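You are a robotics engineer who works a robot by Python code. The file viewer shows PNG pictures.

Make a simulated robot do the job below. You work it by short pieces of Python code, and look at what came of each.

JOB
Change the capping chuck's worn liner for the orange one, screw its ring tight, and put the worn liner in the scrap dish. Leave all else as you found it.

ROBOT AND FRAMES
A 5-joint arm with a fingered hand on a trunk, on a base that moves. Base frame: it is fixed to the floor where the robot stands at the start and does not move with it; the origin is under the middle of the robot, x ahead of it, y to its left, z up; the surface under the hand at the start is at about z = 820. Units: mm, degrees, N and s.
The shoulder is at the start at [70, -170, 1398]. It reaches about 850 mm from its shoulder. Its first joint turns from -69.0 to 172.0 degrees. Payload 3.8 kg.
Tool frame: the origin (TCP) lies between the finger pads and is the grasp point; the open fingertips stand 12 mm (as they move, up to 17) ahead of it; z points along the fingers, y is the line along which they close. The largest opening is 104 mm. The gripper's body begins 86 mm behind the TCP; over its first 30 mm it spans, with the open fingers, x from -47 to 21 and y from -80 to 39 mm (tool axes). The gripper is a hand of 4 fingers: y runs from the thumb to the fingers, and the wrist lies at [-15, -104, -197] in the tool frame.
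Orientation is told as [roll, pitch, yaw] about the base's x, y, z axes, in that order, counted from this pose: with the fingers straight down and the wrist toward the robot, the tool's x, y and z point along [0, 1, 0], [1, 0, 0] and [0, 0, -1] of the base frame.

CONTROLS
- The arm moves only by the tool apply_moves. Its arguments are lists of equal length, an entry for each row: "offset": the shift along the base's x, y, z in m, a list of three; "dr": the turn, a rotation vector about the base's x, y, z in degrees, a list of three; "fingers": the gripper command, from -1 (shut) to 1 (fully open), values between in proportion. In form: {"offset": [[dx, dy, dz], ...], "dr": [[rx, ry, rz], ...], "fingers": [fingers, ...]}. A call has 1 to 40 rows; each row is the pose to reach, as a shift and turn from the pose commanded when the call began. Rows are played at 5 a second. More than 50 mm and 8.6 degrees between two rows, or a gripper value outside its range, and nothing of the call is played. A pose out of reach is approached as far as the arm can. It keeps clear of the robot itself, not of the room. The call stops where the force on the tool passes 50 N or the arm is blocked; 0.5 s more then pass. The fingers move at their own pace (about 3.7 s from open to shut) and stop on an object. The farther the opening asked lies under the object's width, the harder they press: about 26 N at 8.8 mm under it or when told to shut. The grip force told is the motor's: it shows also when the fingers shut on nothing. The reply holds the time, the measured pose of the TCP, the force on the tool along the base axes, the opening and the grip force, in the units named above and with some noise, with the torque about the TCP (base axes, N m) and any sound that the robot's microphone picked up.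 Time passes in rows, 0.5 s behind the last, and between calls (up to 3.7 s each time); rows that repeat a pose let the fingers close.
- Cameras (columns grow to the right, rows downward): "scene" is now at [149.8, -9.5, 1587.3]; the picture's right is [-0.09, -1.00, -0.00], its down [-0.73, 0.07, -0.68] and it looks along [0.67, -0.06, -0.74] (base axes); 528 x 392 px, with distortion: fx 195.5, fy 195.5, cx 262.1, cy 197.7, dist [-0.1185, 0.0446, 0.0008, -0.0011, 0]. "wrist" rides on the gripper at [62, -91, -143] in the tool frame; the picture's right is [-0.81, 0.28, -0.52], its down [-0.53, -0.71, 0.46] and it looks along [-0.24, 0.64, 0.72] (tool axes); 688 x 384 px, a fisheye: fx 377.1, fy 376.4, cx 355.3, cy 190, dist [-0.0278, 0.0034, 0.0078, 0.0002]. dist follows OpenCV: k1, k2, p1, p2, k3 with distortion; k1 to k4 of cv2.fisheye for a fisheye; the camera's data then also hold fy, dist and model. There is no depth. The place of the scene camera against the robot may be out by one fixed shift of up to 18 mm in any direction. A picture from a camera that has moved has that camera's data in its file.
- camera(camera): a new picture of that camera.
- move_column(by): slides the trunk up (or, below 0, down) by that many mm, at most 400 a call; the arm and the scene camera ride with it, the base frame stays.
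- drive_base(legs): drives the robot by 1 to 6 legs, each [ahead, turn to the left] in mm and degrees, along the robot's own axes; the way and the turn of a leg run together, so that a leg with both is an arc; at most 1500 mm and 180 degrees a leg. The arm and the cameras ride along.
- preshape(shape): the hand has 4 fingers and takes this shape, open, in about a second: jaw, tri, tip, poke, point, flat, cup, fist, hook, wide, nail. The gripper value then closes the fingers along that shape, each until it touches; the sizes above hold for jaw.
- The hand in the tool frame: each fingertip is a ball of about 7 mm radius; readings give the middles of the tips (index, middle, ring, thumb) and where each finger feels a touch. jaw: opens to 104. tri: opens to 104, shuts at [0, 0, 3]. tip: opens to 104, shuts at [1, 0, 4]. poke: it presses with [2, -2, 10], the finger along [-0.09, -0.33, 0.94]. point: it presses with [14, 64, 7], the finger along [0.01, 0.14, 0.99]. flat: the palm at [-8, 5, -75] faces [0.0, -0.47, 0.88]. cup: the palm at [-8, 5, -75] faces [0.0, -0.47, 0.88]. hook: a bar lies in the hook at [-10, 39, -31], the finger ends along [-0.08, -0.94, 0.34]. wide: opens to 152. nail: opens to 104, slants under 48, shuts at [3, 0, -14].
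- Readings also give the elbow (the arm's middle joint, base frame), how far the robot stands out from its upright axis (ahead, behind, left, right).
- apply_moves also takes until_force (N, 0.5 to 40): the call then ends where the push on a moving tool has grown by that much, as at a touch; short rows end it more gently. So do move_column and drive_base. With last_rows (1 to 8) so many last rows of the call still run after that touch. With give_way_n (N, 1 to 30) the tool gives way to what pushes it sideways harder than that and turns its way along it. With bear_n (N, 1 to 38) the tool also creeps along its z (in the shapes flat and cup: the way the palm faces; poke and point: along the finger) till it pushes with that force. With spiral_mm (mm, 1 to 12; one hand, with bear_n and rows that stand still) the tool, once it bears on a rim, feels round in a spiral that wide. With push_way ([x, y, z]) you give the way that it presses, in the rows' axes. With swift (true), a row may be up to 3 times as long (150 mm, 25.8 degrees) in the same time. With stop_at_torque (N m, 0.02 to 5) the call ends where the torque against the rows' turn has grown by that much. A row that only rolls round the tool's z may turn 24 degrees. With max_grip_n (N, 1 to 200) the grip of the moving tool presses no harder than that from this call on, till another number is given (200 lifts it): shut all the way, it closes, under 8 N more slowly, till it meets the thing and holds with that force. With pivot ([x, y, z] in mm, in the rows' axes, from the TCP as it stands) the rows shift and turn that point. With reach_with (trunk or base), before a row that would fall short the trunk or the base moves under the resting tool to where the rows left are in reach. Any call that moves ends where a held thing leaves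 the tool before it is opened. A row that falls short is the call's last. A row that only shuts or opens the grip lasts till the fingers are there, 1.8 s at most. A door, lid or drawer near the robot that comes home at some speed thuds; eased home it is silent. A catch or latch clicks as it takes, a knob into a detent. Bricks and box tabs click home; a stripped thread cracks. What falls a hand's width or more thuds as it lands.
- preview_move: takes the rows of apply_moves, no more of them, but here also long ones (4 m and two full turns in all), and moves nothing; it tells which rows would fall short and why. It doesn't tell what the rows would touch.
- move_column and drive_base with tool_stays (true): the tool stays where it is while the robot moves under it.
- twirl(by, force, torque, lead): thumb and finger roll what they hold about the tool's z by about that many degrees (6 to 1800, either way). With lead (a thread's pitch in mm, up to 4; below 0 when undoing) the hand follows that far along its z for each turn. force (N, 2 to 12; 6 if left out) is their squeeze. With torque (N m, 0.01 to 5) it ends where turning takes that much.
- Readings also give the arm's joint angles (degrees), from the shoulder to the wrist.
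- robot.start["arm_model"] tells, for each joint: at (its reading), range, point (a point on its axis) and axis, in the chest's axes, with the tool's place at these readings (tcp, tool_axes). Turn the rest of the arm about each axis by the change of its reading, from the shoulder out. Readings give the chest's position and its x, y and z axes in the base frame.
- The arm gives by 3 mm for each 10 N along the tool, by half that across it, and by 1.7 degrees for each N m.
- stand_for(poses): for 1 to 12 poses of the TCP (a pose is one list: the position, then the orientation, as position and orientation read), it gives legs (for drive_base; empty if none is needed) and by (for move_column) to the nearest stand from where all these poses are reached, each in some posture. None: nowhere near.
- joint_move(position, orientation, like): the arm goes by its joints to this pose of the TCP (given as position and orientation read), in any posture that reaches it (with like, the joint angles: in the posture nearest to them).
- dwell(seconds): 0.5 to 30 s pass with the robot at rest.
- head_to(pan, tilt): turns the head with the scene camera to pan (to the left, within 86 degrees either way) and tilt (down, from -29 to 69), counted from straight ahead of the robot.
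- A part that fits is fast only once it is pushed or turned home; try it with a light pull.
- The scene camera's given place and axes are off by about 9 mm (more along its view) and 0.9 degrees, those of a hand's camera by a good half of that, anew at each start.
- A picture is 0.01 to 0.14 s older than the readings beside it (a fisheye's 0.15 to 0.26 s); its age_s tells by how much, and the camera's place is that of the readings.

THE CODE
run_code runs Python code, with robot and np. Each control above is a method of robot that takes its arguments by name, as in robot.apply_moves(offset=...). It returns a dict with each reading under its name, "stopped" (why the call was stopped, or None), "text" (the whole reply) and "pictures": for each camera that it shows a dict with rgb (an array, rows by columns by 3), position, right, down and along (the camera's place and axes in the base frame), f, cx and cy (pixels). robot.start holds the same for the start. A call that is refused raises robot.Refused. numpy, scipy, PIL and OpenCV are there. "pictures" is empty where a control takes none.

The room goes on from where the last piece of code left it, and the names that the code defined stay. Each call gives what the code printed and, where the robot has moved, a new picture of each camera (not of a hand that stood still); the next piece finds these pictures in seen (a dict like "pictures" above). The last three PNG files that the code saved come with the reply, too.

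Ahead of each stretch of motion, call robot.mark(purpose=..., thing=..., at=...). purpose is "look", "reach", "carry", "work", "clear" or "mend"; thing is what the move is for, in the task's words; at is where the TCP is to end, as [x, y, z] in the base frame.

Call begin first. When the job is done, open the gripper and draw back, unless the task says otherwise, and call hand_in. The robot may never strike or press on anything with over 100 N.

Request:
begin()

```text
The code runs in /workdir/runs/start0.
time_s: 0.0
position: [328.6, -158.4, 993.9]
orientation: [-0.4, -0.1, -0.3]
wrist_force: [0.2, 0.4, -0.4]
moment: [0.0, 0.01, -0.02]
gripper_width: 103.5
finger_force: 0.1
shape: jaw
fingertips: [[5.2, 58.7, 2.4], [-10.4, 59.1, 4.5], [-27.2, 59.1, -0.1], [-0.1, -59.3, 2.6]]
joint angles: [-23.0, 0.9, 0.0, 143.3, 0.0, -83.3, 0.8]
elbow: [-34.9, -176.8, 1074.6]
trunk travel left (down, up): [-850.0, 90.0]
robot x, y, heading: [0.2, -0.1, 0.2]
stands out: [405.0, 272.0, 309.0, 309.0]
chest position: [0.0, -0.1, 1397.6]
chest axes: [[1.0, 0.0, 0.0], [0.0, 1.0, 0.0001], [0.0, -0.0001, 1.0]]
head pan, tilt: [-5.3, 47.4]
at 0 s; pictures: scene, wrist
```

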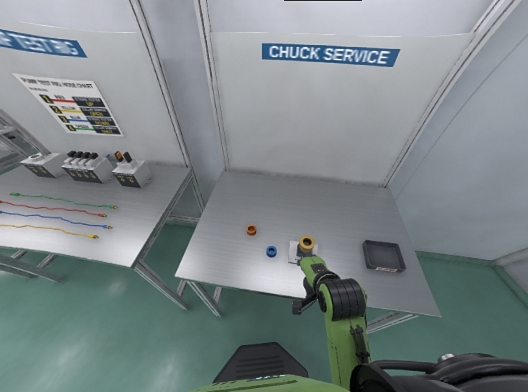

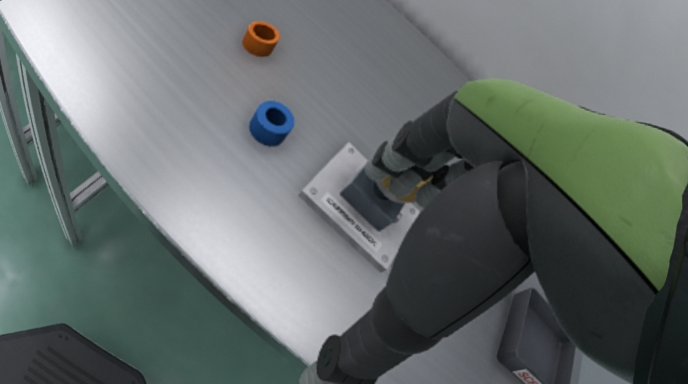

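```python
import cv2, json
from PIL import Image
print(robot.start.keys())
for k,v in robot.start.items():
    if k not in('pictures','text'): print(k,v)
P=robot.start['pictures']
for k,p in P.items():
    print(k,{a:b for a,b in p.items() if a!='rgb'})
def crop(p,box,s,name):
    im=Image.fromarray(np.asarray(p['rgb']).astype(np.uint8)).crop(box)
    im=im.resize((int(im.width*s),int(im.height*s)),Image.BICUBIC); im.save(name)
crop(P['scene'],(230,200,420,310),6,'a.png')
crop(P['wrist'],(220,0,480,290),4,'b.png')
```

```text
dict_keys(['stopped', 'text', 'time_s', 'position', 'orientation', 'wrist_force', 'moment', 'gripper_width', 'finger_force', 'shape', 'fingertips', 'joint angles', 'elbow', 'trunk travel left (down, up)', 'robot x, y, heading', 'stands out', 'chest position', 'chest axes', 'head pan, tilt', 'pictures', 'arm_model'])
stopped None
time_s 0.0
position [328.6, -158.4, 993.9]
orientation [-0.4, -0.1, -0.3]
wrist_force [0.2, 0.4, -0.4]
moment [0.0, 0.01, -0.02]
gripper_width 103.5
finger_force 0.1
shape jaw
fingertips [[5.2, 58.7, 2.4], [-10.4, 59.1, 4.5], [-27.2, 59.1, -0.1], [-0.1, -59.3, 2.6]]
joint angles [-23.0, 0.9, 0.0, 143.3, 0.0, -83.3, 0.8]
elbow [-34.9, -176.8, 1074.6]
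trunk travel left (down, up) [-850.0, 90.0]
robot x, y, heading [0.2, -0.1, 0.2]
stands out [405.0, 272.0, 309.0, 309.0]
chest position [0.0, -0.1, 1397.6]
chest axes [[1.0, 0.0, 0.0], [0.0, 1.0, 0.0001], [0.0, -0.0001, 1.0]]
head pan, tilt [-5.3, 47.4]
arm_model {'at': [-22.97, 0.91, 0.0, 143.27, 0.0, -83.3, 0.77], 'range': [[-66.0, 170.0], [-23.0, 147.0], [0.0, 0.0], [2.0, 144.0], [0.0, 0.0], [-115.0, 115.0], [-172.0, 172.0]], 'point': [[70.0, -100.2, 0.1], [70.0, -169.4, 0.1], [30.2, -171.0, -93.7], [-35.2, -174.8, -324.0], [58.1, -174.0, -303.9], [224.5, -171.5, -206.6], [257.6, -171.9, -250.6]], 'axis': [[0.0, -1.0, 0.0001], [-0.9207, 0.0001, 0.3903], [0.0, 0.0, 0.0], [0.0062, -0.9999, 0.0148], [0.0, 0.0, 0.0], [0.0062, -0.9999, 0.0148], [0.6019, -0.0081, -0.7985]], 'slides': [False, False, False, False, False, False, False], 'tcp': [329.0, -158.3, -404.0], 'tool_axes': [[0.0046, 1.0, -0.0066], [1.0, -0.0046, 0.0002], [0.0001, -0.0066, -1.0]]}
scene {'position': array([ 149.8,   -9.5, 1587.3]), 'right': array([-9.260e-02, -9.957e-01, -1.000e-04]), 'down': array([-0.7325,  0.0682, -0.6773]), 'along': array([ 0.6744, -0.0626, -0.7357]), 'f': 195.5, 'cx': 262.1, 'cy': 197.7, 'fy': 195.5, 'dist': array([-0.1185,  0.0446,  0.0008, -0.0011,  0.    ]), 'model': 'radial', 'age_s': 0.03}
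wrist {'position': array([ 238. ,  -94.7, 1136.1]), 'right': array([ 0.2714, -0.8078,  0.5232]), 'down': array([-0.7152, -0.5331, -0.4521]), 'along': array([ 0.6441, -0.2515, -0.7224]), 'f': 377.1, 'cx': 355.3, 'cy': 190.0, 'fy': 376.4, 'dist': array([-0.0278,  0.0034,  0.0078,  0.0002]), 'model': 'fisheye', 'age_s': 0.205}
at 0 s; pictures: a.png, b.png
```

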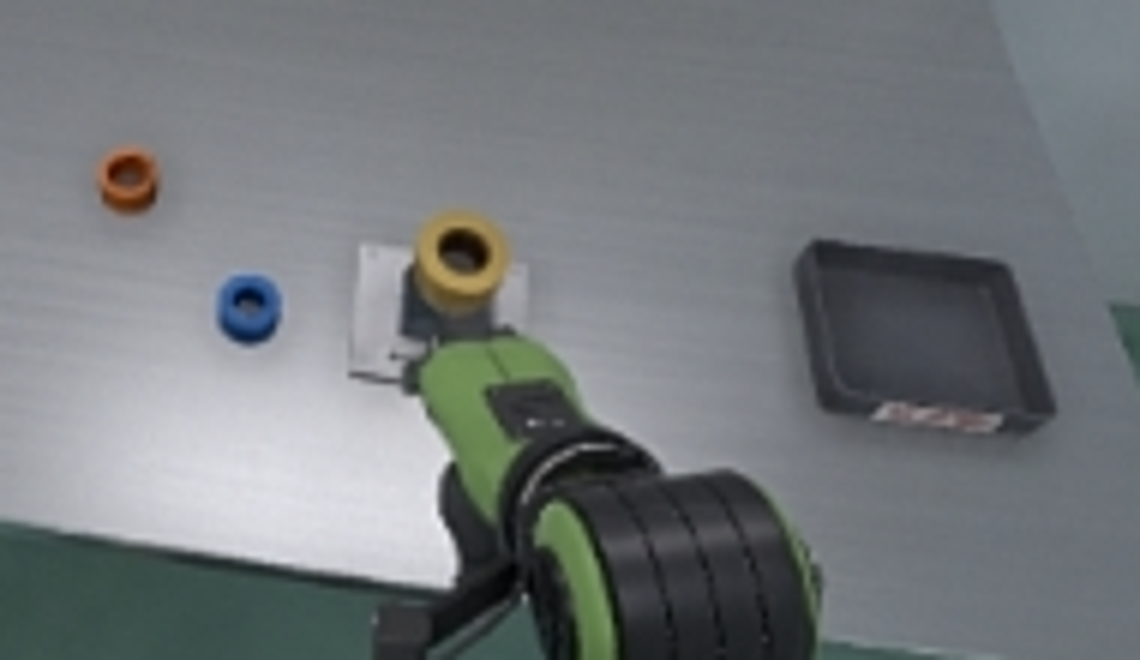

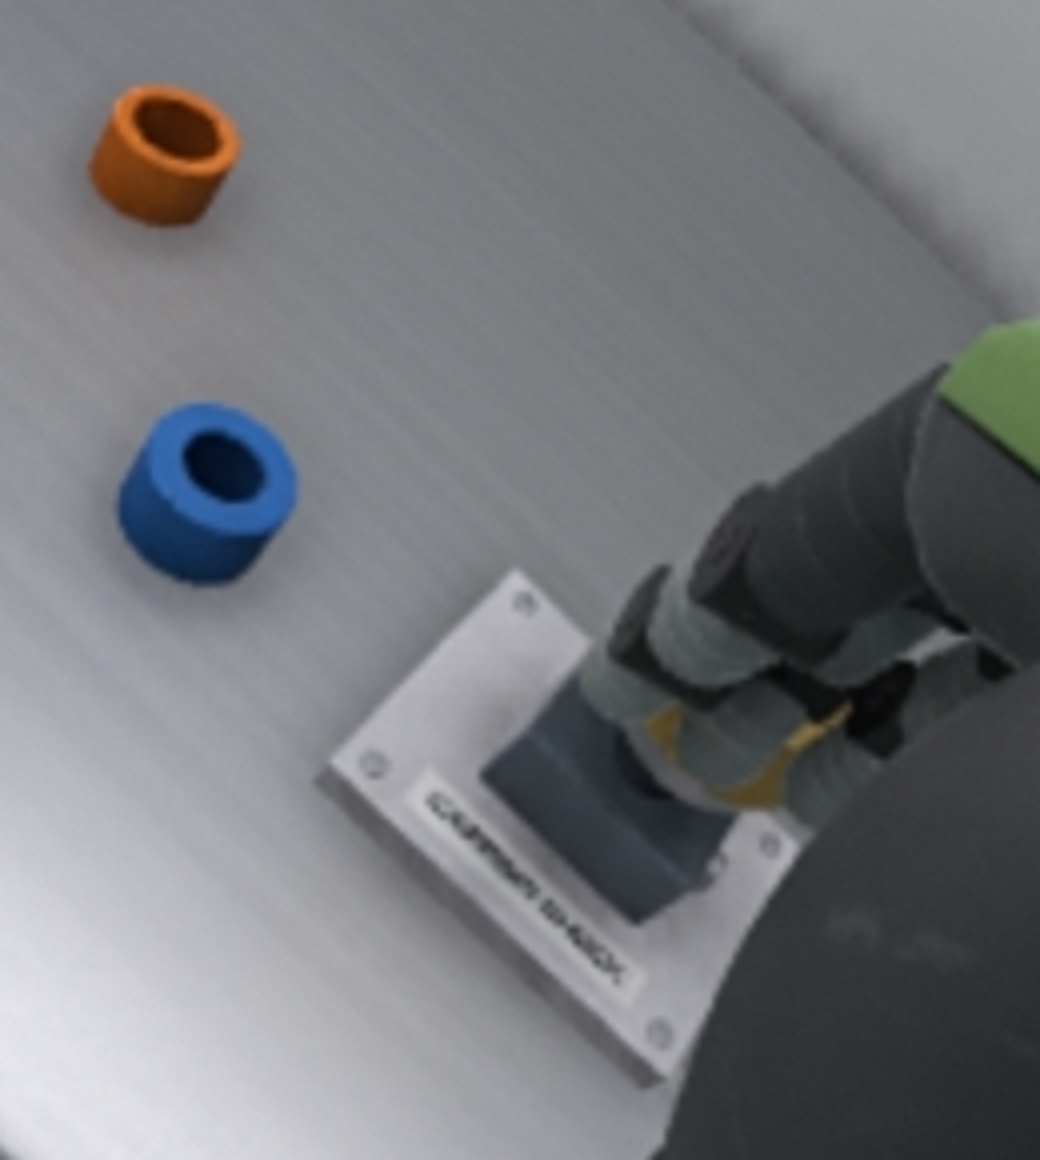

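```python
from scipy.spatial.transform import Rotation as Rot
from scipy.optimize import least_squares
def K_(p): return np.array([[p['f'],0,p['cx']],[0,p['fy'],p['cy']],[0,0,1.]])
def Rc(p):
    M=np.stack([p['right'],p['down'],p['along']],1).astype(float)
    u,s,vt=np.linalg.svd(M); return u@vt
def ray(p,u,v):
    pt=np.array([[[u,v]]],float)
    if p['model']=='fisheye': n=cv2.fisheye.undistortPoints(pt,K_(p),np.array(p['dist'],float))
    else: n=cv2.undistortPointsIter(pt,K_(p),np.array(p['dist'],float),None,None,(3,100,1e-9))
    d=Rc(p)@np.array([n[0,0,0],n[0,0,1],1.]); return d/np.linalg.norm(d)
def proj(p,X):
    X=np.atleast_2d(np.array(X,float)); c=(X-p['position'])@Rc(p)
    if p['model']=='fisheye':
        r=np.hypot(c[:,0],c[:,1]); th=np.arctan2(r,c[:,2]); k=p['dist']
        td=th*(1+k[0]*th**2+k[1]*th**4+k[2]*th**6+k[3]*th**8)
        return np.stack([p['f']*td*c[:,0]/r+p['cx'],p['fy']*td*c[:,1]/r+p['cy']],1)
    return cv2.projectPoints(c.reshape(-1,1,3),np.zeros(3),np.zeros(3),K_(p),np.array(p['dist'],float))[0].reshape(-1,2)
def onz(p,u,v,z):
    d=ray(p,u,v); return p['position']+d*(z-p['position'][2])/d[2]
def tri(obs):
    A=np.zeros((3,3));b=np.zeros(3)
    for p,u,v in obs:
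        d=ray(p,u,v);M=np.eye(3)-np.outer(d,d);A+=M;b+=M@p['position']
    X=np.linalg.solve(A,b)
    return X,[np.linalg.norm(np.cross(X-p['position'],ray(p,u,v))) for p,u,v in obs]
np.set_printoptions(precision=2,suppress=True)
S0,W0=P['scene'],P['wrist']
sa=lambda x,y:(230+x/6-.5,200+y/6-.5)
wb=lambda x,y:(220+x/4-.5,y/4-.5)
print('orange top',tri([(S0,*sa(128,173)),(W0,*wb(177,128))]))
print('blue top',tri([(S0,*sa(248,301)),(W0,*wb(222,468))]))
print('plate far left',tri([(S0,*sa(360,244)),(W0,*wb(517,568))]))
print('plate near left',tri([(S0,*sa(351,371)),(W0,*wb(329,764))]))
for z in(820,830,835):
  print(z,'plate',onz(W0,*wb(517,568),z),onz(W0,*wb(329,764),z),onz(W0,*wb(666,1078),z))
  print(z,'plateS',onz(S0,*sa(360,244),z),onz(S0,*sa(351,371),z),onz(S0,*sa(528,264),z))
for z in (880,900,920,940):
    print('ring',onz(S0,*sa(462,250),z),onz(S0,*sa(416,250),z),onz(S0,*sa(509,255),z))
for c in [(815,241),(1008,262),(1056,412),(822,405)]: print('dish',onz(S0,*sa(*c),845))
ims=[robot.camera(camera='scene')['pictures']['scene'] for i in range(8)]
av=dict(ims[0]); av['rgb']=np.mean([i['rgb'] for i in ims],0)
crop(av,(280,225,335,280),18,'a.png')
ims=[robot.camera(camera='wrist')['pictures']['wrist'] for i in range(6)]
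aw=dict(ims[0]); aw['rgb']=np.mean([i['rgb'] for i in ims],0)
crop(aw,(330,140,470,260),8,'b.png')
crop(av,(0,0,528,392),2.5,'c.png')
```

```text
orange top (array([649.58,  -2.02, 839.57]), [np.float64(2.835102021380829), np.float64(2.8351020213808282)])
blue top (array([543.63, -82.27, 823.89]), [np.float64(1.618594724056936), np.float64(1.618594724056887)])
plate far left (array([ 587.79, -174.67,  814.52]), [np.float64(0.43447977848894676), np.float64(0.4344797784889264)])
plate near left (array([ 497.5 , -153.45,  793.52]), [np.float64(0.07667961593048395), np.float64(0.0766796159304224)])
820 plate [ 581.88 -173.74  820.  ] [ 477.43 -148.84  820.  ] [ 447.34 -270.94  820.  ]
820 plateS [ 584.68 -173.05  820.  ] [ 485.91 -148.73  820.  ] [ 554.82 -294.62  820.  ]
830 plate [ 571.   -171.24  830.  ] [ 469.85 -147.13  830.  ] [ 440.72 -265.36  830.  ]
830 plateS [ 579.01 -170.92  830.  ] [ 481.53 -146.91  830.  ] [ 549.54 -290.9   830.  ]
835 plate [ 565.56 -169.99  835.  ] [ 466.06 -146.27  835.  ] [ 437.41 -262.58  835.  ]
835 plateS [ 576.17 -169.86  835.  ] [ 479.34 -146.    835.  ] [ 546.9  -289.05  835.  ]
ring [ 538.74 -229.53  880.  ] [ 542.08 -197.83  880.  ] [ 531.41 -261.06  880.  ]
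ring [ 527.74 -223.31  900.  ] [ 530.98 -192.5   900.  ] [ 520.62 -253.95  900.  ]
ring [ 516.74 -217.08  920.  ] [ 519.89 -187.18  920.  ] [ 509.83 -246.83  920.  ]
ring [ 505.74 -210.86  940.  ] [ 508.8  -181.85  940.  ] [ 499.04 -239.72  940.  ]
dish [ 535.42 -506.67  845.  ]
dish [ 500.44 -648.91  845.  ]
dish [ 387.77 -619.47  845.  ]
dish [ 413.78 -456.74  845.  ]
at 0 s; pictures: a.png, b.png, c.png
```

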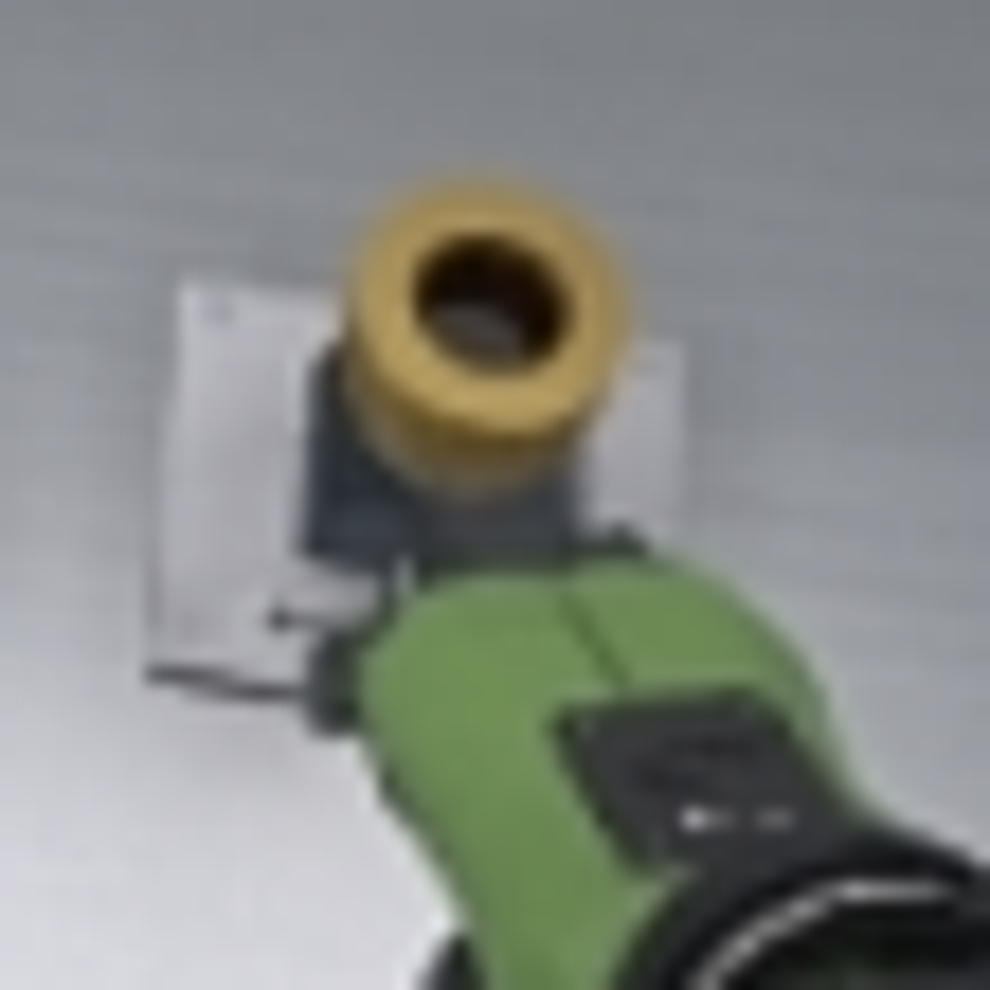

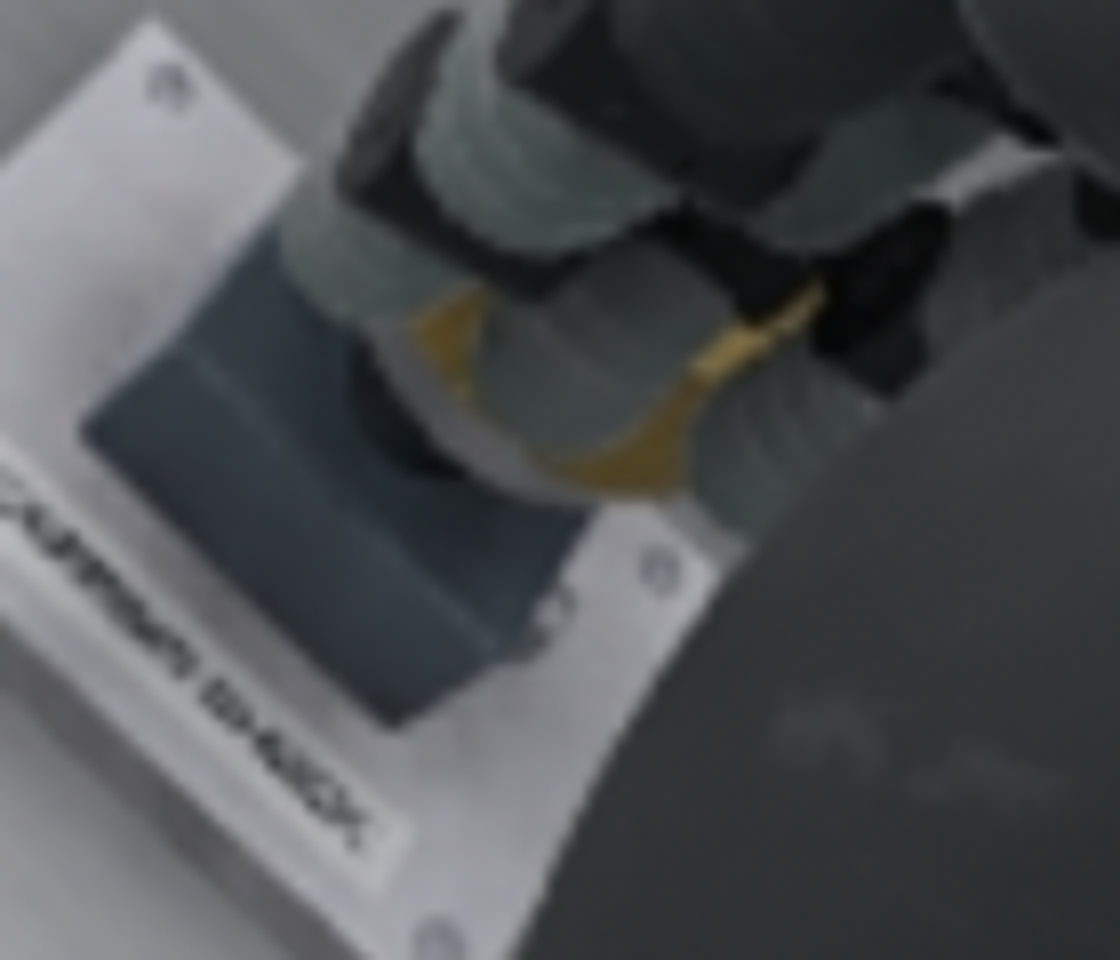

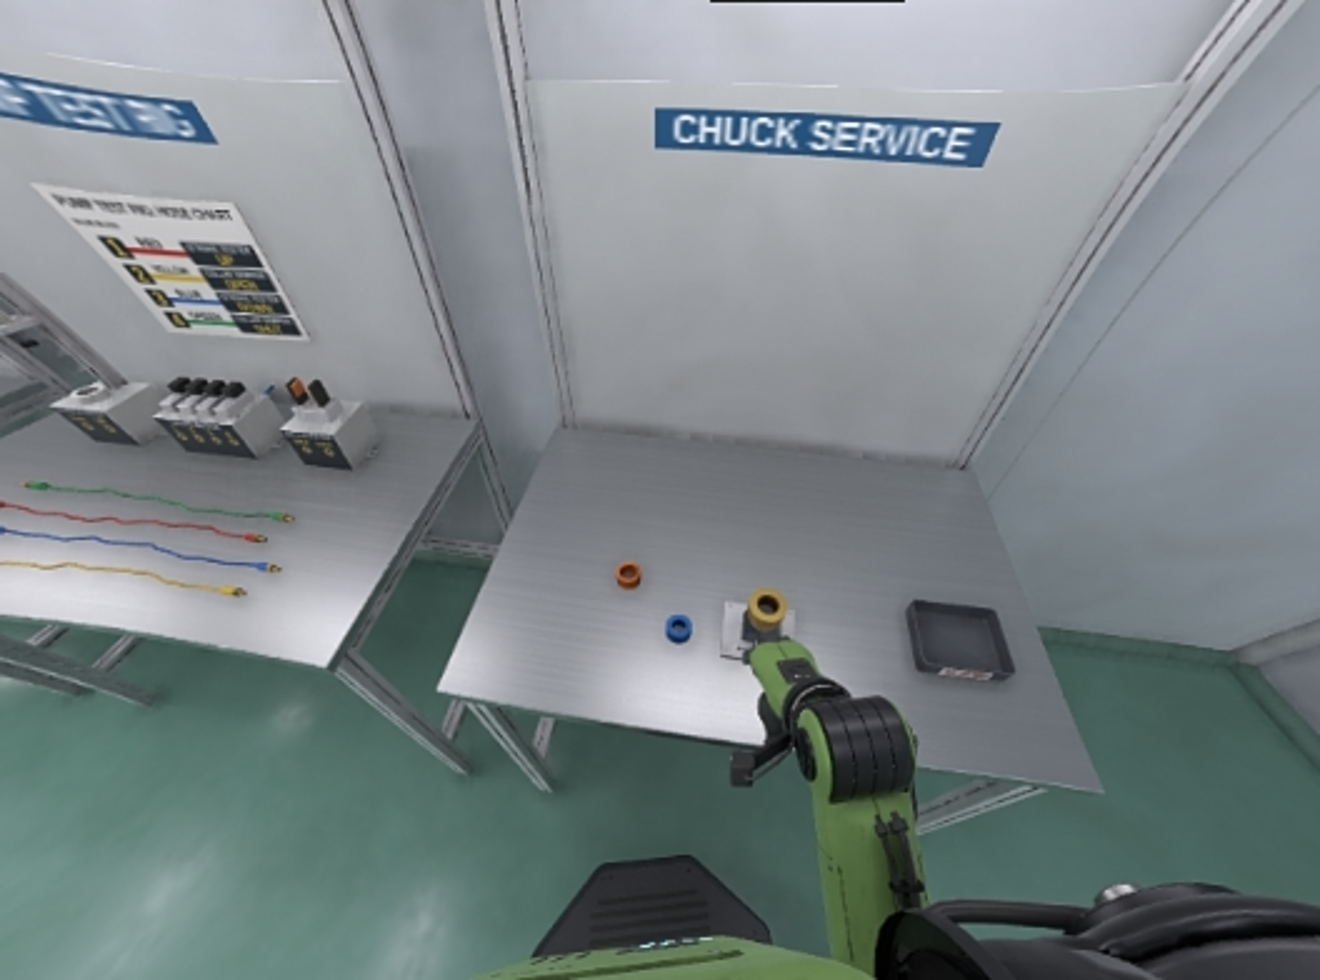

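```python
AM=robot.start['arm_model']
R0=np.array([[0,1,0],[1,0,0],[0,0,-1.]]).T
JI=[0,1,3,5,6]
def fk(q,chest=np.array([0,0,1397.6]),head=0):
    R=np.eye(3);t=np.zeros(3)
    for i in JI:
        a=np.array(AM['axis'][i]);a=a/np.linalg.norm(a);p=np.array(AM['point'][i])
        Ri=Rot.from_rotvec(a*np.radians(q[i]-AM['at'][i])).as_matrix()
        t=t+R@(p-Ri@p);R=R@Ri
    Rz=Rot.from_euler('z',head,degrees=True).as_matrix()
    return chest+Rz@(R@np.array(AM['tcp'])+t),Rz@R@np.array(AM['tool_axes']).T
def Rtool(o): return Rot.from_euler('xyz',o,degrees=True).as_matrix()@R0
def ori(R): return Rot.from_matrix(R@R0.T).as_euler('xyz',degrees=True)
lo=np.array([AM['range'][i][0] for i in JI]);hi=np.array([AM['range'][i][1] for i in JI])
def full(x):
    q=np.zeros(7);q[JI]=x[:5];return q
def ikv(pos,chest=np.array([0,0,1397.6]),head=0,x0=None):
    def f(x):
        p,R=fk(full(x),chest,head);return np.r_[p-pos,300*(R[:,2]-[0,0,-1])]
    r=least_squares(f,x0 if x0 is not None else [10,3,100,-70,0],bounds=(lo,hi))
    p,R=fk(full(r.x),chest,head);return r.x,ori(R),np.linalg.norm(r.fun)
for name,pos in [('ring',(515,-218,910)),('over',(515,-218,980)),('orange',(645,-2,835)),('dish',(460,-558,860)),('side',(480,-370,835))]:
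    for dz in(-200,-100,-50,0,50,90):
        print(name,dz,*ikv(np.array(pos),np.array([0,0,1397.6+dz])))
p0=np.array(robot.start['position'])
for yaw in(-30,-15,-8,0,15):
    r=robot.preview_move(offset=[list((np.array([515,-218,910])-p0)/1000)],dr=[[0,0,yaw]],fingers=[1]);print(yaw,r['text'])
```

```text
ring -200 [  21.36    9.56  122.75 -108.32   14.9 ] [ -0.    -0.   -15.52] 0.006535428813658763
ring -100 [ 10.28   8.91 114.06 -88.37  14.68] [ -0.    -0.   -13.42] 0.006535428813592288
ring -50 [  6.83   8.38 107.59 -78.31  13.92] [ -0.   -0.  -12.2] 0.006535428813525553
ring 0 [  4.82   7.75  99.72 -68.3   12.91] [ -0.    -0.   -11.03] 0.006535428813592152
ring 50 [  4.27   7.06  90.33 -58.22  11.76] [-0.   -0.   -9.98] 0.006535428813525552
ring 90 [  4.93   6.5   81.48 -49.94  10.81] [-0.   -0.   -9.24] 0.006535428813458924
over -200 [  28.93    9.51  124.71 -115.     12.94] [ -0.09  -2.72 -14.66] 22.30395382732341
over -100 [  17.48    9.43  120.76 -102.42   15.05] [ -0.    -0.   -14.98] 0.006535428813658895
over -50 [ 12.06   9.09 116.26 -92.4   14.88] [ -0.   -0.  -13.9] 0.006535428813592191
over 0 [  8.03   8.61 110.34 -82.33  14.26] [ -0.    -0.   -12.69] 0.006535428813725492
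over 50 [  5.45   8.01 103.04 -72.3   13.33] [ -0.    -0.   -11.49] 0.006535428813592212
over 90 [  4.43   7.48  96.16 -64.28  12.46] [ -0.    -0.   -10.59] 0.006535428813658782
orange -200 [ 35.63 -14.72  77.01 -78.26 -20.07] [-0.   -0.   24.96] 0.006535428813458927
orange -100 [ 32.25 -13.27  62.66 -60.11 -18.81] [-0.   -0.   22.38] 0.0065354288136587725
orange -50 [ 33.19 -12.41  51.02 -49.12 -17.38] [-0.  -0.  20.9] 0.006535428813663648
orange 0 [ 38.21 -11.49  31.45 -34.18 -15.07] [-0.   -0.   19.29] 0.006535428813726438
orange 50 [ 43.78 -10.77  10.82 -17.77 -12.56] [ 0.05 -1.03 17.44] 19.77036903237102
orange 90 [ 40.81 -10.36  10.88 -13.86 -12.34] [ 0.1  -1.97 16.46] 45.45310450320419
dish -200 [  27.03   42.45   79.02 -111.89   87.6 ] [  -0.     -0.   -109.57] 0.006535428813525552
dish -100 [ 18.2   39.03  73.24 -91.55  83.8 ] [ -0.    -0.   -96.47] 0.006535428813525576
dish -50 [ 14.5   37.42  68.75 -77.8   77.87] [ -0.    -0.   -85.79] 0.006535428813658788
dish 0 [ 12.9   35.47  61.01 -62.32  70.07] [ -0.    -0.   -74.63] 0.006535428813659848
dish 50 [ 14.99  32.99  47.77 -45.38  60.93] [ -0.   -0.  -64.7] 0.006535428813658804
dish 90 [ 22.39  30.62  27.36 -27.82  51.5 ] [ -0.    -0.   -57.83] 0.00653542881365877
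side -200 [  10.04   29.6   113.3  -100.9    53.94] [ -0.    -0.   -53.31] 0.0065354288136588185
side -100 [  2.19  26.78 101.73 -77.63  48.44] [ -0.    -0.   -43.12] 0.006535428813658761
side -50 [  0.79  24.8   93.41 -65.9   44.19] [ -0.    -0.   -38.19] 0.006535428813592713
side 0 [  1.17  22.58  83.18 -54.33  39.64] [ -0.    -0.   -33.98] 0.0065354288136297975
side 50 [  3.46  20.29  70.48 -42.52  35.11] [ -0.   -0.  -30.6] 0.006535428813525926
side 90 [  7.07  18.49  57.48 -32.22  31.53] [ -0.    -0.   -28.47] 0.006535428813614718
-30 would fall short: row 1 (row 1: the arm can't take that pose from this posture; short by 191.0 mm and 27.0 degrees; no clear posture reaches the last pose from here; it does with the tool turned by [13.0, -8.0, 0.0] degrees about the base axes; with reach_with the robot looks for a place from which the rows are in reach)
fingertips at the last pose, as now bent (base frame): [[569.0, -242.0, 907.0], [561.0, -257.0, 906.0], [552.0, -272.0, 910.0], [464.0, -188.0, 908.0]]
-15 would fall short: row 1 (row 1: the arm can't take that pose from this posture; short by 95.0 mm and 7.0 degrees; the last pose is in reach with the trunk moved by -200.0 mm; with reach_with the robot looks for a place from which the rows are in reach)
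fingertips at the last pose, as now bent (base frame): [[573.0, -228.0, 907.0], [569.0, -244.0, 906.0], [565.0, -261.0, 910.0], [458.0, -202.0, 908.0]]
-8 would fall short: row 1 (row 1: the arm can't take that pose from this posture; short by 65.0 mm and 3.0 degrees; the last pose is in reach with the trunk moved by 50.0 mm; with reach_with the robot looks for a place from which the rows are in reach)
fingertips at the last pose, as now bent (base frame): [[574.0, -220.0, 907.0], [572.0, -237.0, 906.0], [570.0, -254.0, 910.0], [457.0, -210.0, 908.0]]
0 would fall short: row 1 (row 1: the arm can't take that pose from this posture; short by 182.0 mm and 1.0 degrees; no clear posture reaches the last pose from here; it does with the base 300.0 mm ahead and 0.0 to the left; with reach_with the robot looks for a place from which the rows are in reach)
fingertips at the last pose, as now bent (base frame): [[573.0, -212.0, 907.0], [574.0, -229.0, 906.0], [574.0, -246.0, 910.0], [456.0, -218.0, 908.0]]
15 would fall short: row 1 (row 1: the arm can't take that pose from this posture; short by 203.0 mm and 15.0 degrees; no clear posture reaches the last pose from here; with reach_with the robot looks for a place from which the rows are in reach)
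fingertips at the last pose, as now bent (base frame): [[570.0, -197.0, 907.0], [575.0, -214.0, 906.0], [580.0, -230.0, 910.0], [458.0, -233.0, 908.0]]
at 0 s; pictures: scene, wrist
```

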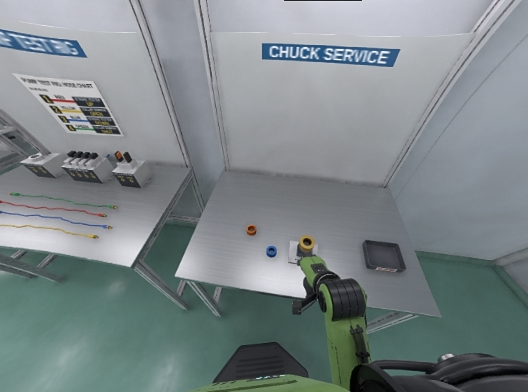

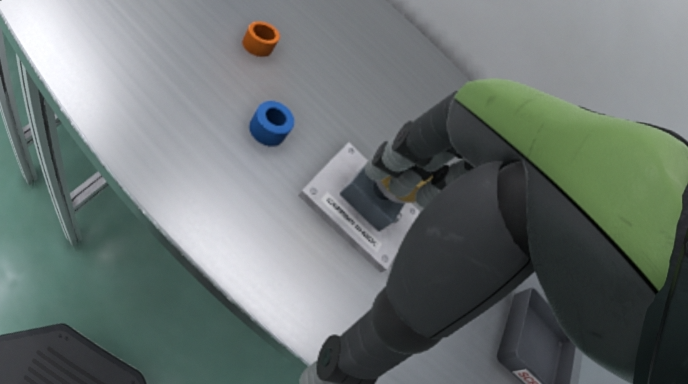

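```python
w8=lambda x,y:(330+x/8-.5,140+y/8-.5)
for zp in (815,832):
    a=onz(aw,*w8(80,432),zp);b=onz(aw,*w8(397,731),zp);e=b-a;L=np.linalg.norm(e);n=np.array([-e[1],e[0],0])/L
    c=(a+b)/2+n*L/2;print(a,b,L,c)
    for h in (20,30,40): print(h,(proj(aw,[a+[0,0,h],b+[0,0,h]])-[329.5,139.5])*8)
    # scene offset from plate corners
    off=(onz(W0,*wb(517,568),zp)-onz(S0,*sa(360,244),zp)+onz(W0,*wb(329,764),zp)-onz(S0,*sa(351,371),zp))/2
    for z in (890,900,910,920,930,940): print(z,onz(S0,*sa(462,250),z)+off, 'ring lower edge r',np.linalg.norm((onz(aw,*w8(600,492),z)-c)[:2]),np.linalg.norm((onz(aw,*w8(450,385),z)-c)[:2]))
def wcam(pos,o):
    R=Rtool(o);Rs=Rtool(robot.start['orientation']);p=dict(W0)
    p['position']=np.array(pos)+R@Rs.T@(W0['position']-p0)
    for k in('right','down','along'):p[k]=R@Rs.T@W0[k]
    return p
def circ(c,r,n=60):
    t=np.linspace(0,2*np.pi,n);return np.array(c)+r*np.stack([np.cos(t),np.sin(t),0*t],1)
im=np.ascontiguousarray(W0['rgb']).copy()
for pos,col in [((440,-195,990),(255,0,0)),((480,-210,985),(0,255,0)),((513,-218,975),(0,0,255)),((513,-218,912),(255,255,0))]:
    o=ikv(np.array(pos))[1]
    cv2.polylines(im,[proj(wcam(pos,o),circ((513,-218,920),30)).astype(np.int32)],True,col,1)
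Image.fromarray(im).resize((1376,768)).save('a.png')
```

```text
[ 506.56 -190.18  815.  ] [ 491.58 -251.68  815.  ] 63.29316582575286 [ 529.82 -228.42  815.  ]
20 [[151.68 367.32]
 [478.17 677.78]]
30 [[189.45 333.26]
 [520.77 649.71]]
40 [[228.59 297.99]
 [564.78 620.61]]
890 [ 529.7  -226.88  890.  ] ring lower edge r 48.940757845046726 52.02814292492515
900 [ 524.2  -223.77  900.  ] ring lower edge r 58.67437071380214 62.949353511189926
910 [ 518.7  -220.66  910.  ] ring lower edge r 68.90472707785457 73.87353921096167
920 [ 513.21 -217.55  920.  ] ring lower edge r 79.44014528867841 84.79955023728985
930 [ 507.71 -214.44  930.  ] ring lower edge r 90.17376330229759 95.72676157771241
940 [ 502.21 -211.33  940.  ] ring lower edge r 101.04243726034618 106.65480430192618
[ 492.34 -185.13  832.  ] [ 478.16 -243.37  832.  ] 59.94223521523342 [ 514.37 -221.34  832.  ]
20 [[155.83 363.57]
 [482.86 674.69]]
30 [[195.92 327.43]
 [528.06 644.9 ]]
40 [[237.53 289.93]
 [574.82 613.97]]
890 [ 522.56 -226.66  890.  ] ring lower edge r 35.12093615559808 35.053263004916275
900 [ 517.06 -223.55  900.  ] ring lower edge r 43.54962778886326 45.96618742330029
910 [ 511.56 -220.43  910.  ] ring lower edge r 53.07876825484203 56.88615615413401
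920 [ 506.06 -217.32  920.  ] ring lower edge r 63.212631911301436 67.80976607073268
930 [ 500.56 -214.21  930.  ] ring lower edge r 73.70219577228275 78.73550167465028
940 [ 495.06 -211.1   940.  ] ring lower edge r 84.41496386872325 89.66258589939646
at 0 s; pictures: a.png
```

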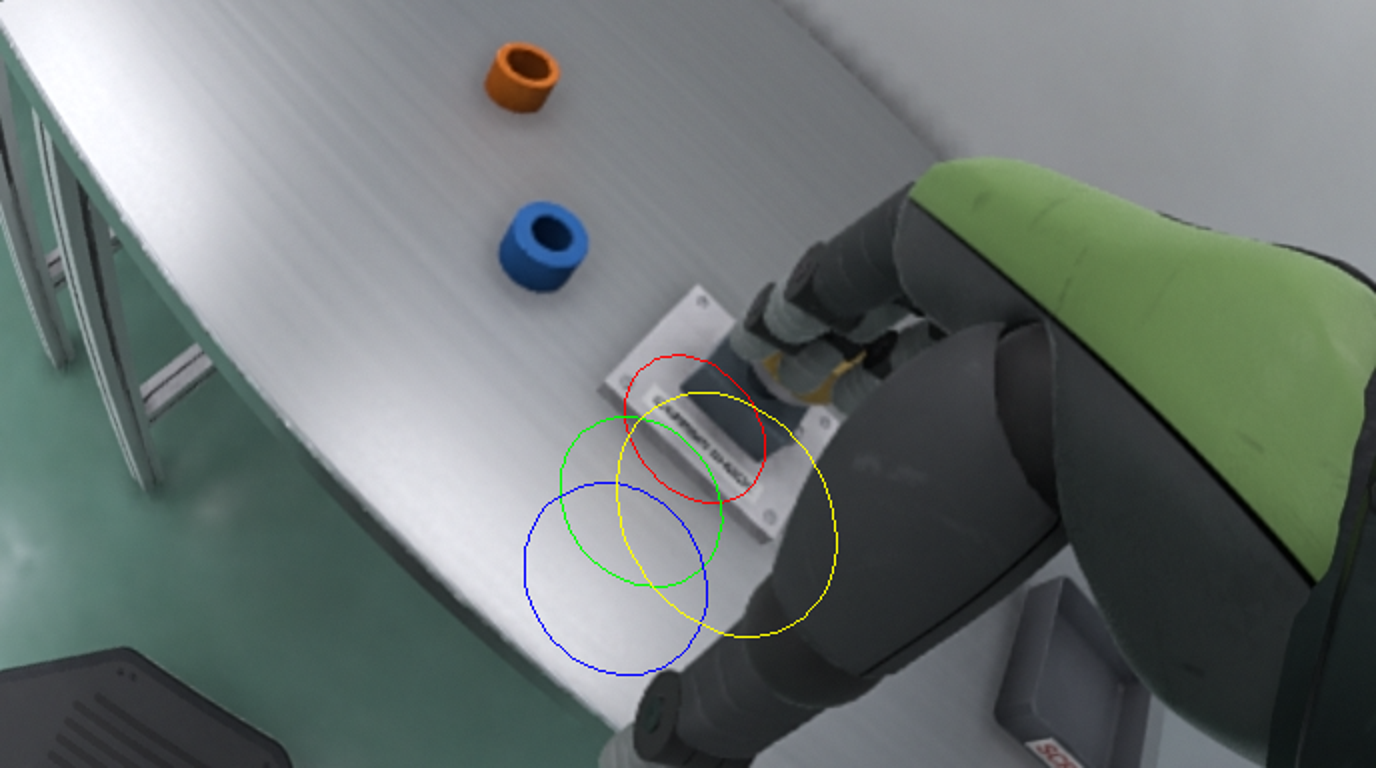

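```python
last=robot.start
def upd(r,show=True):
    global last
    last=r
    if show: print(r['text'])
    return r
def chest(): return np.array(last['chest position'],float)
def head(): return last['robot x, y, heading'][2]
def yaw_at(pos): return ikv(np.array(pos,float),chest(),head())[1][2]
cmd_p=np.array([329.0,-158.3,993.6]); cmd_R=Rtool([-0.38,0,-0.26])
def path_pts(wps,step=35,blend=25,ease=True):
    W=[np.array(w,float) for w in wps]; pts=[W[0]]
    for i in range(1,len(W)-1):
        a,b,c=W[i-1],W[i],W[i+1]
        d=min(blend,np.linalg.norm(b-a)/2,np.linalg.norm(c-b)/2)
        s=b+(a-b)/np.linalg.norm(a-b)*d;e=b+(c-b)/np.linalg.norm(c-b)*d
        for t in np.linspace(0,1,10): pts.append((1-t)**2*s+2*t*(1-t)*b+t*t*e)
    pts.append(W[-1]);pts=np.array(pts)
    s=np.r_[0,np.cumsum(np.linalg.norm(np.diff(pts,axis=0),axis=1))];L=s[-1]
    n=max(2,int(np.ceil(L/step*(1.5 if ease else 1))));t=np.arange(1,n+1)/n
    if ease:t=3*t*t-2*t**3
    return np.stack([np.interp(t*L,s,pts[:,k]) for k in range(3)],1)
def rows(wps,fing,step=35,blend=25,ease=True,tilt=None):
    pts=path_pts([cmd_p]+list(wps),step,blend,ease);off=[];dr=[];n=len(pts)
    e0=Rot.from_matrix(cmd_R@Rtool([0,0,yaw_at(cmd_p)]).T).as_rotvec()
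    for i,p in enumerate(pts):
        R=Rot.from_rotvec(e0*(1-(i+1)/n)).as_matrix()@Rtool([0,0,yaw_at(p)])
        off.append([float(v) for v in (p-cmd_p)/1000]);dr.append([float(v) for v in Rot.from_matrix(R@cmd_R.T).as_rotvec(degrees=True)])
    return dict(offset=off,dr=dr,fingers=[float(fing)]*n),pts[-1],R
def go(wps,fing,step=35,blend=25,ease=True,show=True,**kw):
    global cmd_p,cmd_R
    a,p,R=rows(wps,fing,step,blend,ease)
    r=upd(robot.apply_moves(**a,**kw),show)
    if r['stopped']: cmd_p=np.array(r['position'],float);cmd_R=Rtool(r['orientation'])
    else: cmd_p,cmd_R=p,R
    print('aim',p,ori(R),'stopped',r['stopped'])
    return r
def snap(cam='wrist',n=4):
    ims=[robot.camera(camera=cam)['pictures'][cam] for i in range(n)]
    a=dict(ims[0])
    for k in('rgb','position','right','down','along'):a[k]=np.mean([i[k] for i in ims],0)
    return a
robot.mark(purpose='reach',thing="chuck's ring",at=[514,-221,898])
upd(robot.preshape(shape='tip'))
a,_,_=rows([(478,-210,975)],1);print(robot.preview_move(**a)['text'])
go([(478,-210,975)],1)
W1=snap();crop(W1,(200,130,460,384),4,'a.png')
```

```text
time_s: 0.9
position: [328.6, -158.4, 994.0]
orientation: [-0.4, -0.1, -0.3]
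wrist_force: [-0.1, 0.7, -0.1]
moment: [0.01, -0.02, -0.01]
gripper_width: 103.1
finger_force: 0.1
shape: tip
fingertips: [[1.0, 57.7, 3.2], [-9.2, -3.2, -43.7], [-24.8, -6.9, -50.1], [-0.1, -59.3, 2.6]]
joint angles: [-23.0, 0.9, 0.0, 143.3, 0.0, -83.3, 0.8]
elbow: [-34.9, -176.8, 1074.6]
trunk travel left (down, up): [-850.0, 90.0]
robot x, y, heading: [0.2, -0.1, 0.2]
stands out: [396.0, 272.0, 309.0, 309.0]
chest position: [-0.1, -0.1, 1397.6]
chest axes: [[1.0, 0.0, 0.0], [0.0, 1.0, 0.0001], [0.0, -0.0001, 1.0]]
head pan, tilt: [-5.3, 47.4]
every row is in reach
fingertips at the last pose, as now bent (base frame): [[535.0, -221.0, 972.0], [473.0, -218.0, 1018.0], [466.0, -233.0, 1025.0], [420.0, -198.0, 973.0]]
time_s: 2.7
position: [478.9, -210.3, 975.4]
orientation: [0.1, -0.1, -11.7]
wrist_force: [-0.2, -0.6, -0.9]
moment: [-0.03, -0.01, 0.01]
gripper_width: 103.8
finger_force: 0.0
shape: tip
fingertips: [[0.9, 58.0, 1.7], [-10.3, -2.2, -47.2], [-25.2, -6.9, -54.8], [0.5, -60.2, 2.2]]
joint angles: [1.8, 8.5, 0.0, 117.0, 0.0, -82.7, 14.2]
elbow: [110.3, -220.2, 1063.3]
joints allow a turn about the tool's z of: [0.0, 0.0]
trunk travel left (down, up): [-850.0, 90.0]
robot x, y, heading: [0.2, -0.1, 0.2]
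stands out: [545.0, 272.0, 309.0, 309.0]
chest position: [0.1, -0.2, 1397.6]
chest axes: [[1.0, 0.0, -0.0001], [0.0, 1.0, 0.0002], [0.0001, -0.0002, 1.0]]
head pan, tilt: [-5.3, 47.4]
aim [ 478. -210.  975.] [  0.     0.   -11.63] stopped None
at 3 s; pictures: scene, wrist, a.png
```

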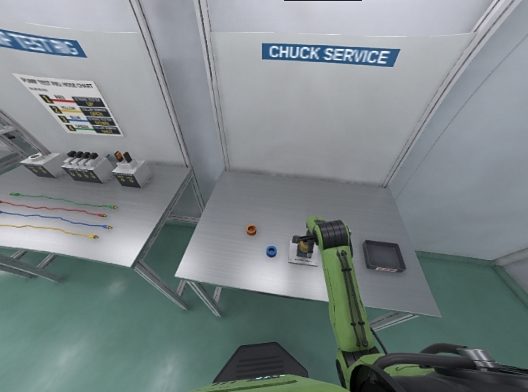

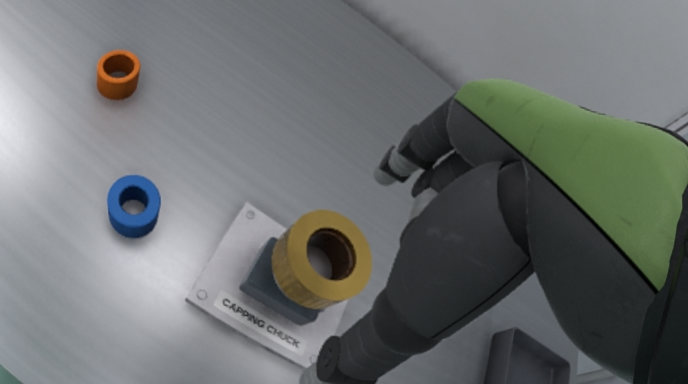

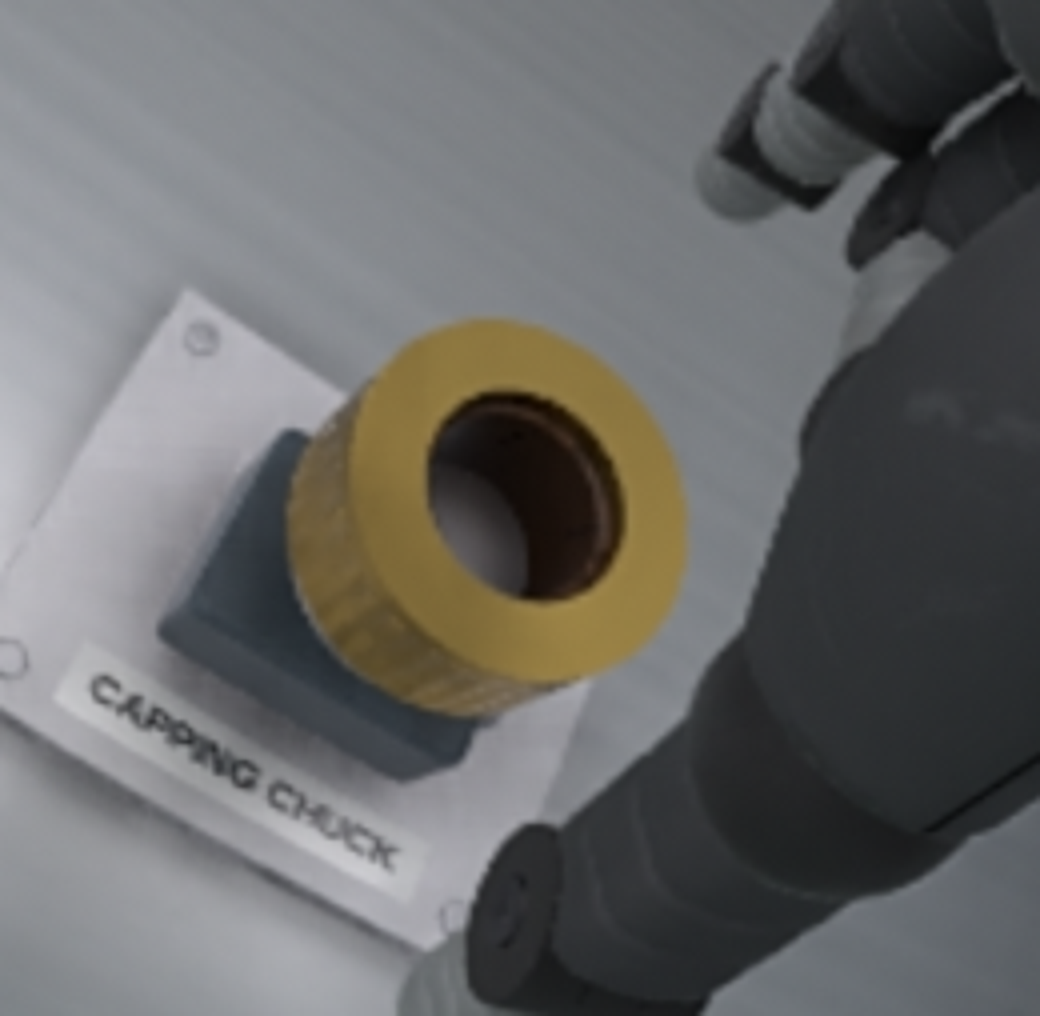

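```python
w1=lambda x,y:(200+x/4-.5,130+y/4-.5)
print('plate far left',tri([(W1,*w1(186,287)),(W0,*wb(517,568))]))
print('screw far left',tri([(W1,*w1(201,338)),(W0,*wb(525,603))]))
print('screw near left',tri([(W1,*w1(8,657)),(W0,*wb(373,766))]))
print('screw near right',tri([(W1,*w1(456,917)),(W0,*wb(660,1033))]))
print('block nl',tri([(W1,*w1(157,632)),(aw,*w8(80,432))]))
print('block nr',tri([(W1,*w1(402,783)),(aw,*w8(397,731))]))
print('orange',tri([(W1,118.5,66),(W0,*wb(177,128))]))
print('blue',tri([(W1,133.5,199.5),(W0,*wb(222,468))]))
def fitc(pts):
    pts=np.array(pts)[:,:2];A=np.c_[2*pts,np.ones(len(pts))];s=np.linalg.lstsq(A,(pts**2).sum(1),rcond=None)[0]
    r=np.sqrt(s[2]+s[0]**2+s[1]**2);return s[:2],round(r,2),round(np.std(np.linalg.norm(pts-s[:2],axis=1)),2)
top=[(490,318),(400,352),(355,420),(352,500),(395,600),(470,665),(540,684),(620,665),(675,595),(688,530),(665,430),(590,347)]
inn=[(505,391),(450,415),(428,475),(455,555),(540,602),(605,570),(624,515),(590,430)]
bot=[(300,465),(288,530),(310,615),(370,685),(450,716),(490,714)]
for z in(895,900,905,910,915):
    print(z,fitc([onz(W1,*w1(*q),z) for q in top]),fitc([onz(W1,*w1(*q),z) for q in inn]))
for z in(875,880,885,890):print(z,fitc([onz(W1,*w1(*q),z) for q in bot]))
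crop(W1,(70,30,190,260),5,'a.png')
S1=snap('scene',8);crop(S1,(280,215,340,275),16,'b.png')
Rt=Rtool(last['orientation'])
im=np.ascontiguousarray(cv2.resize(W1['rgb'].astype(np.uint8),None,fx=4,fy=4,interpolation=cv2.INTER_CUBIC))
for t in last['fingertips']:
    X=np.array(last['position'])+Rt@t;uv=proj(W1,X)[0];rr=7*377/np.linalg.norm(X-W1['position'])
    cv2.circle(im,tuple(((uv+.5)*4).astype(int).tolist()),int(rr*4),(255,0,0),1)
Image.fromarray(im[520:,1000:1900]).save('c.png')
```

```text
plate far left (array([ 572.51, -172.54,  828.44]), [np.float64(0.933376864419624), np.float64(0.9333768644196554)])
screw far left (array([ 561.93, -179.27,  828.24]), [np.float64(0.837198521663433), np.float64(0.8371985216634672)])
screw near left (array([ 479.38, -159.03,  826.87]), [np.float64(0.6169260793750243), np.float64(0.6169260793749937)])
screw near right (array([ 452.26, -260.31,  830.19]), [np.float64(0.4605895754814777), np.float64(0.46058957548129226)])
block nl (array([ 493.69, -186.31,  830.31]), [np.float64(0.6719055857291025), np.float64(0.6719055857290529)])
block nr (array([ 477.11, -242.91,  833.34]), [np.float64(0.17979933354418481), np.float64(0.1797993335441148)])
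orange (array([650.9 ,   0.57, 836.59]), [np.float64(0.6614157960823358), np.float64(0.6614157960824224)])
blue (array([527.28, -82.08, 839.44]), [np.float64(0.6395890909575764), np.float64(0.6395890909576019)])
895 (array([ 519.04, -233.74]), np.float64(34.86), np.float64(0.51)) (array([ 519.01, -233.75]), np.float64(20.03), np.float64(0.18))
900 (array([ 516.41, -231.48]), np.float64(34.08), np.float64(0.49)) (array([ 516.38, -231.49]), np.float64(19.58), np.float64(0.17))
905 (array([ 513.78, -229.21]), np.float64(33.3), np.float64(0.48)) (array([ 513.75, -229.22]), np.float64(19.14), np.float64(0.17))
910 (array([ 511.15, -226.95]), np.float64(32.52), np.float64(0.47)) (array([ 511.13, -226.96]), np.float64(18.69), np.float64(0.17))
915 (array([ 508.53, -224.68]), np.float64(31.73), np.float64(0.46)) (array([ 508.5 , -224.69]), np.float64(18.24), np.float64(0.16))
875 (array([ 512.85, -228.6 ]), np.float64(32.38), np.float64(0.12))
880 (array([ 510.56, -226.62]), np.float64(31.71), np.float64(0.12))
885 (array([ 508.28, -224.65]), np.float64(31.05), np.float64(0.11))
890 (array([ 505.99, -222.68]), np.float64(30.38), np.float64(0.11))
at 3 s; pictures: a.png, b.png, c.png
```

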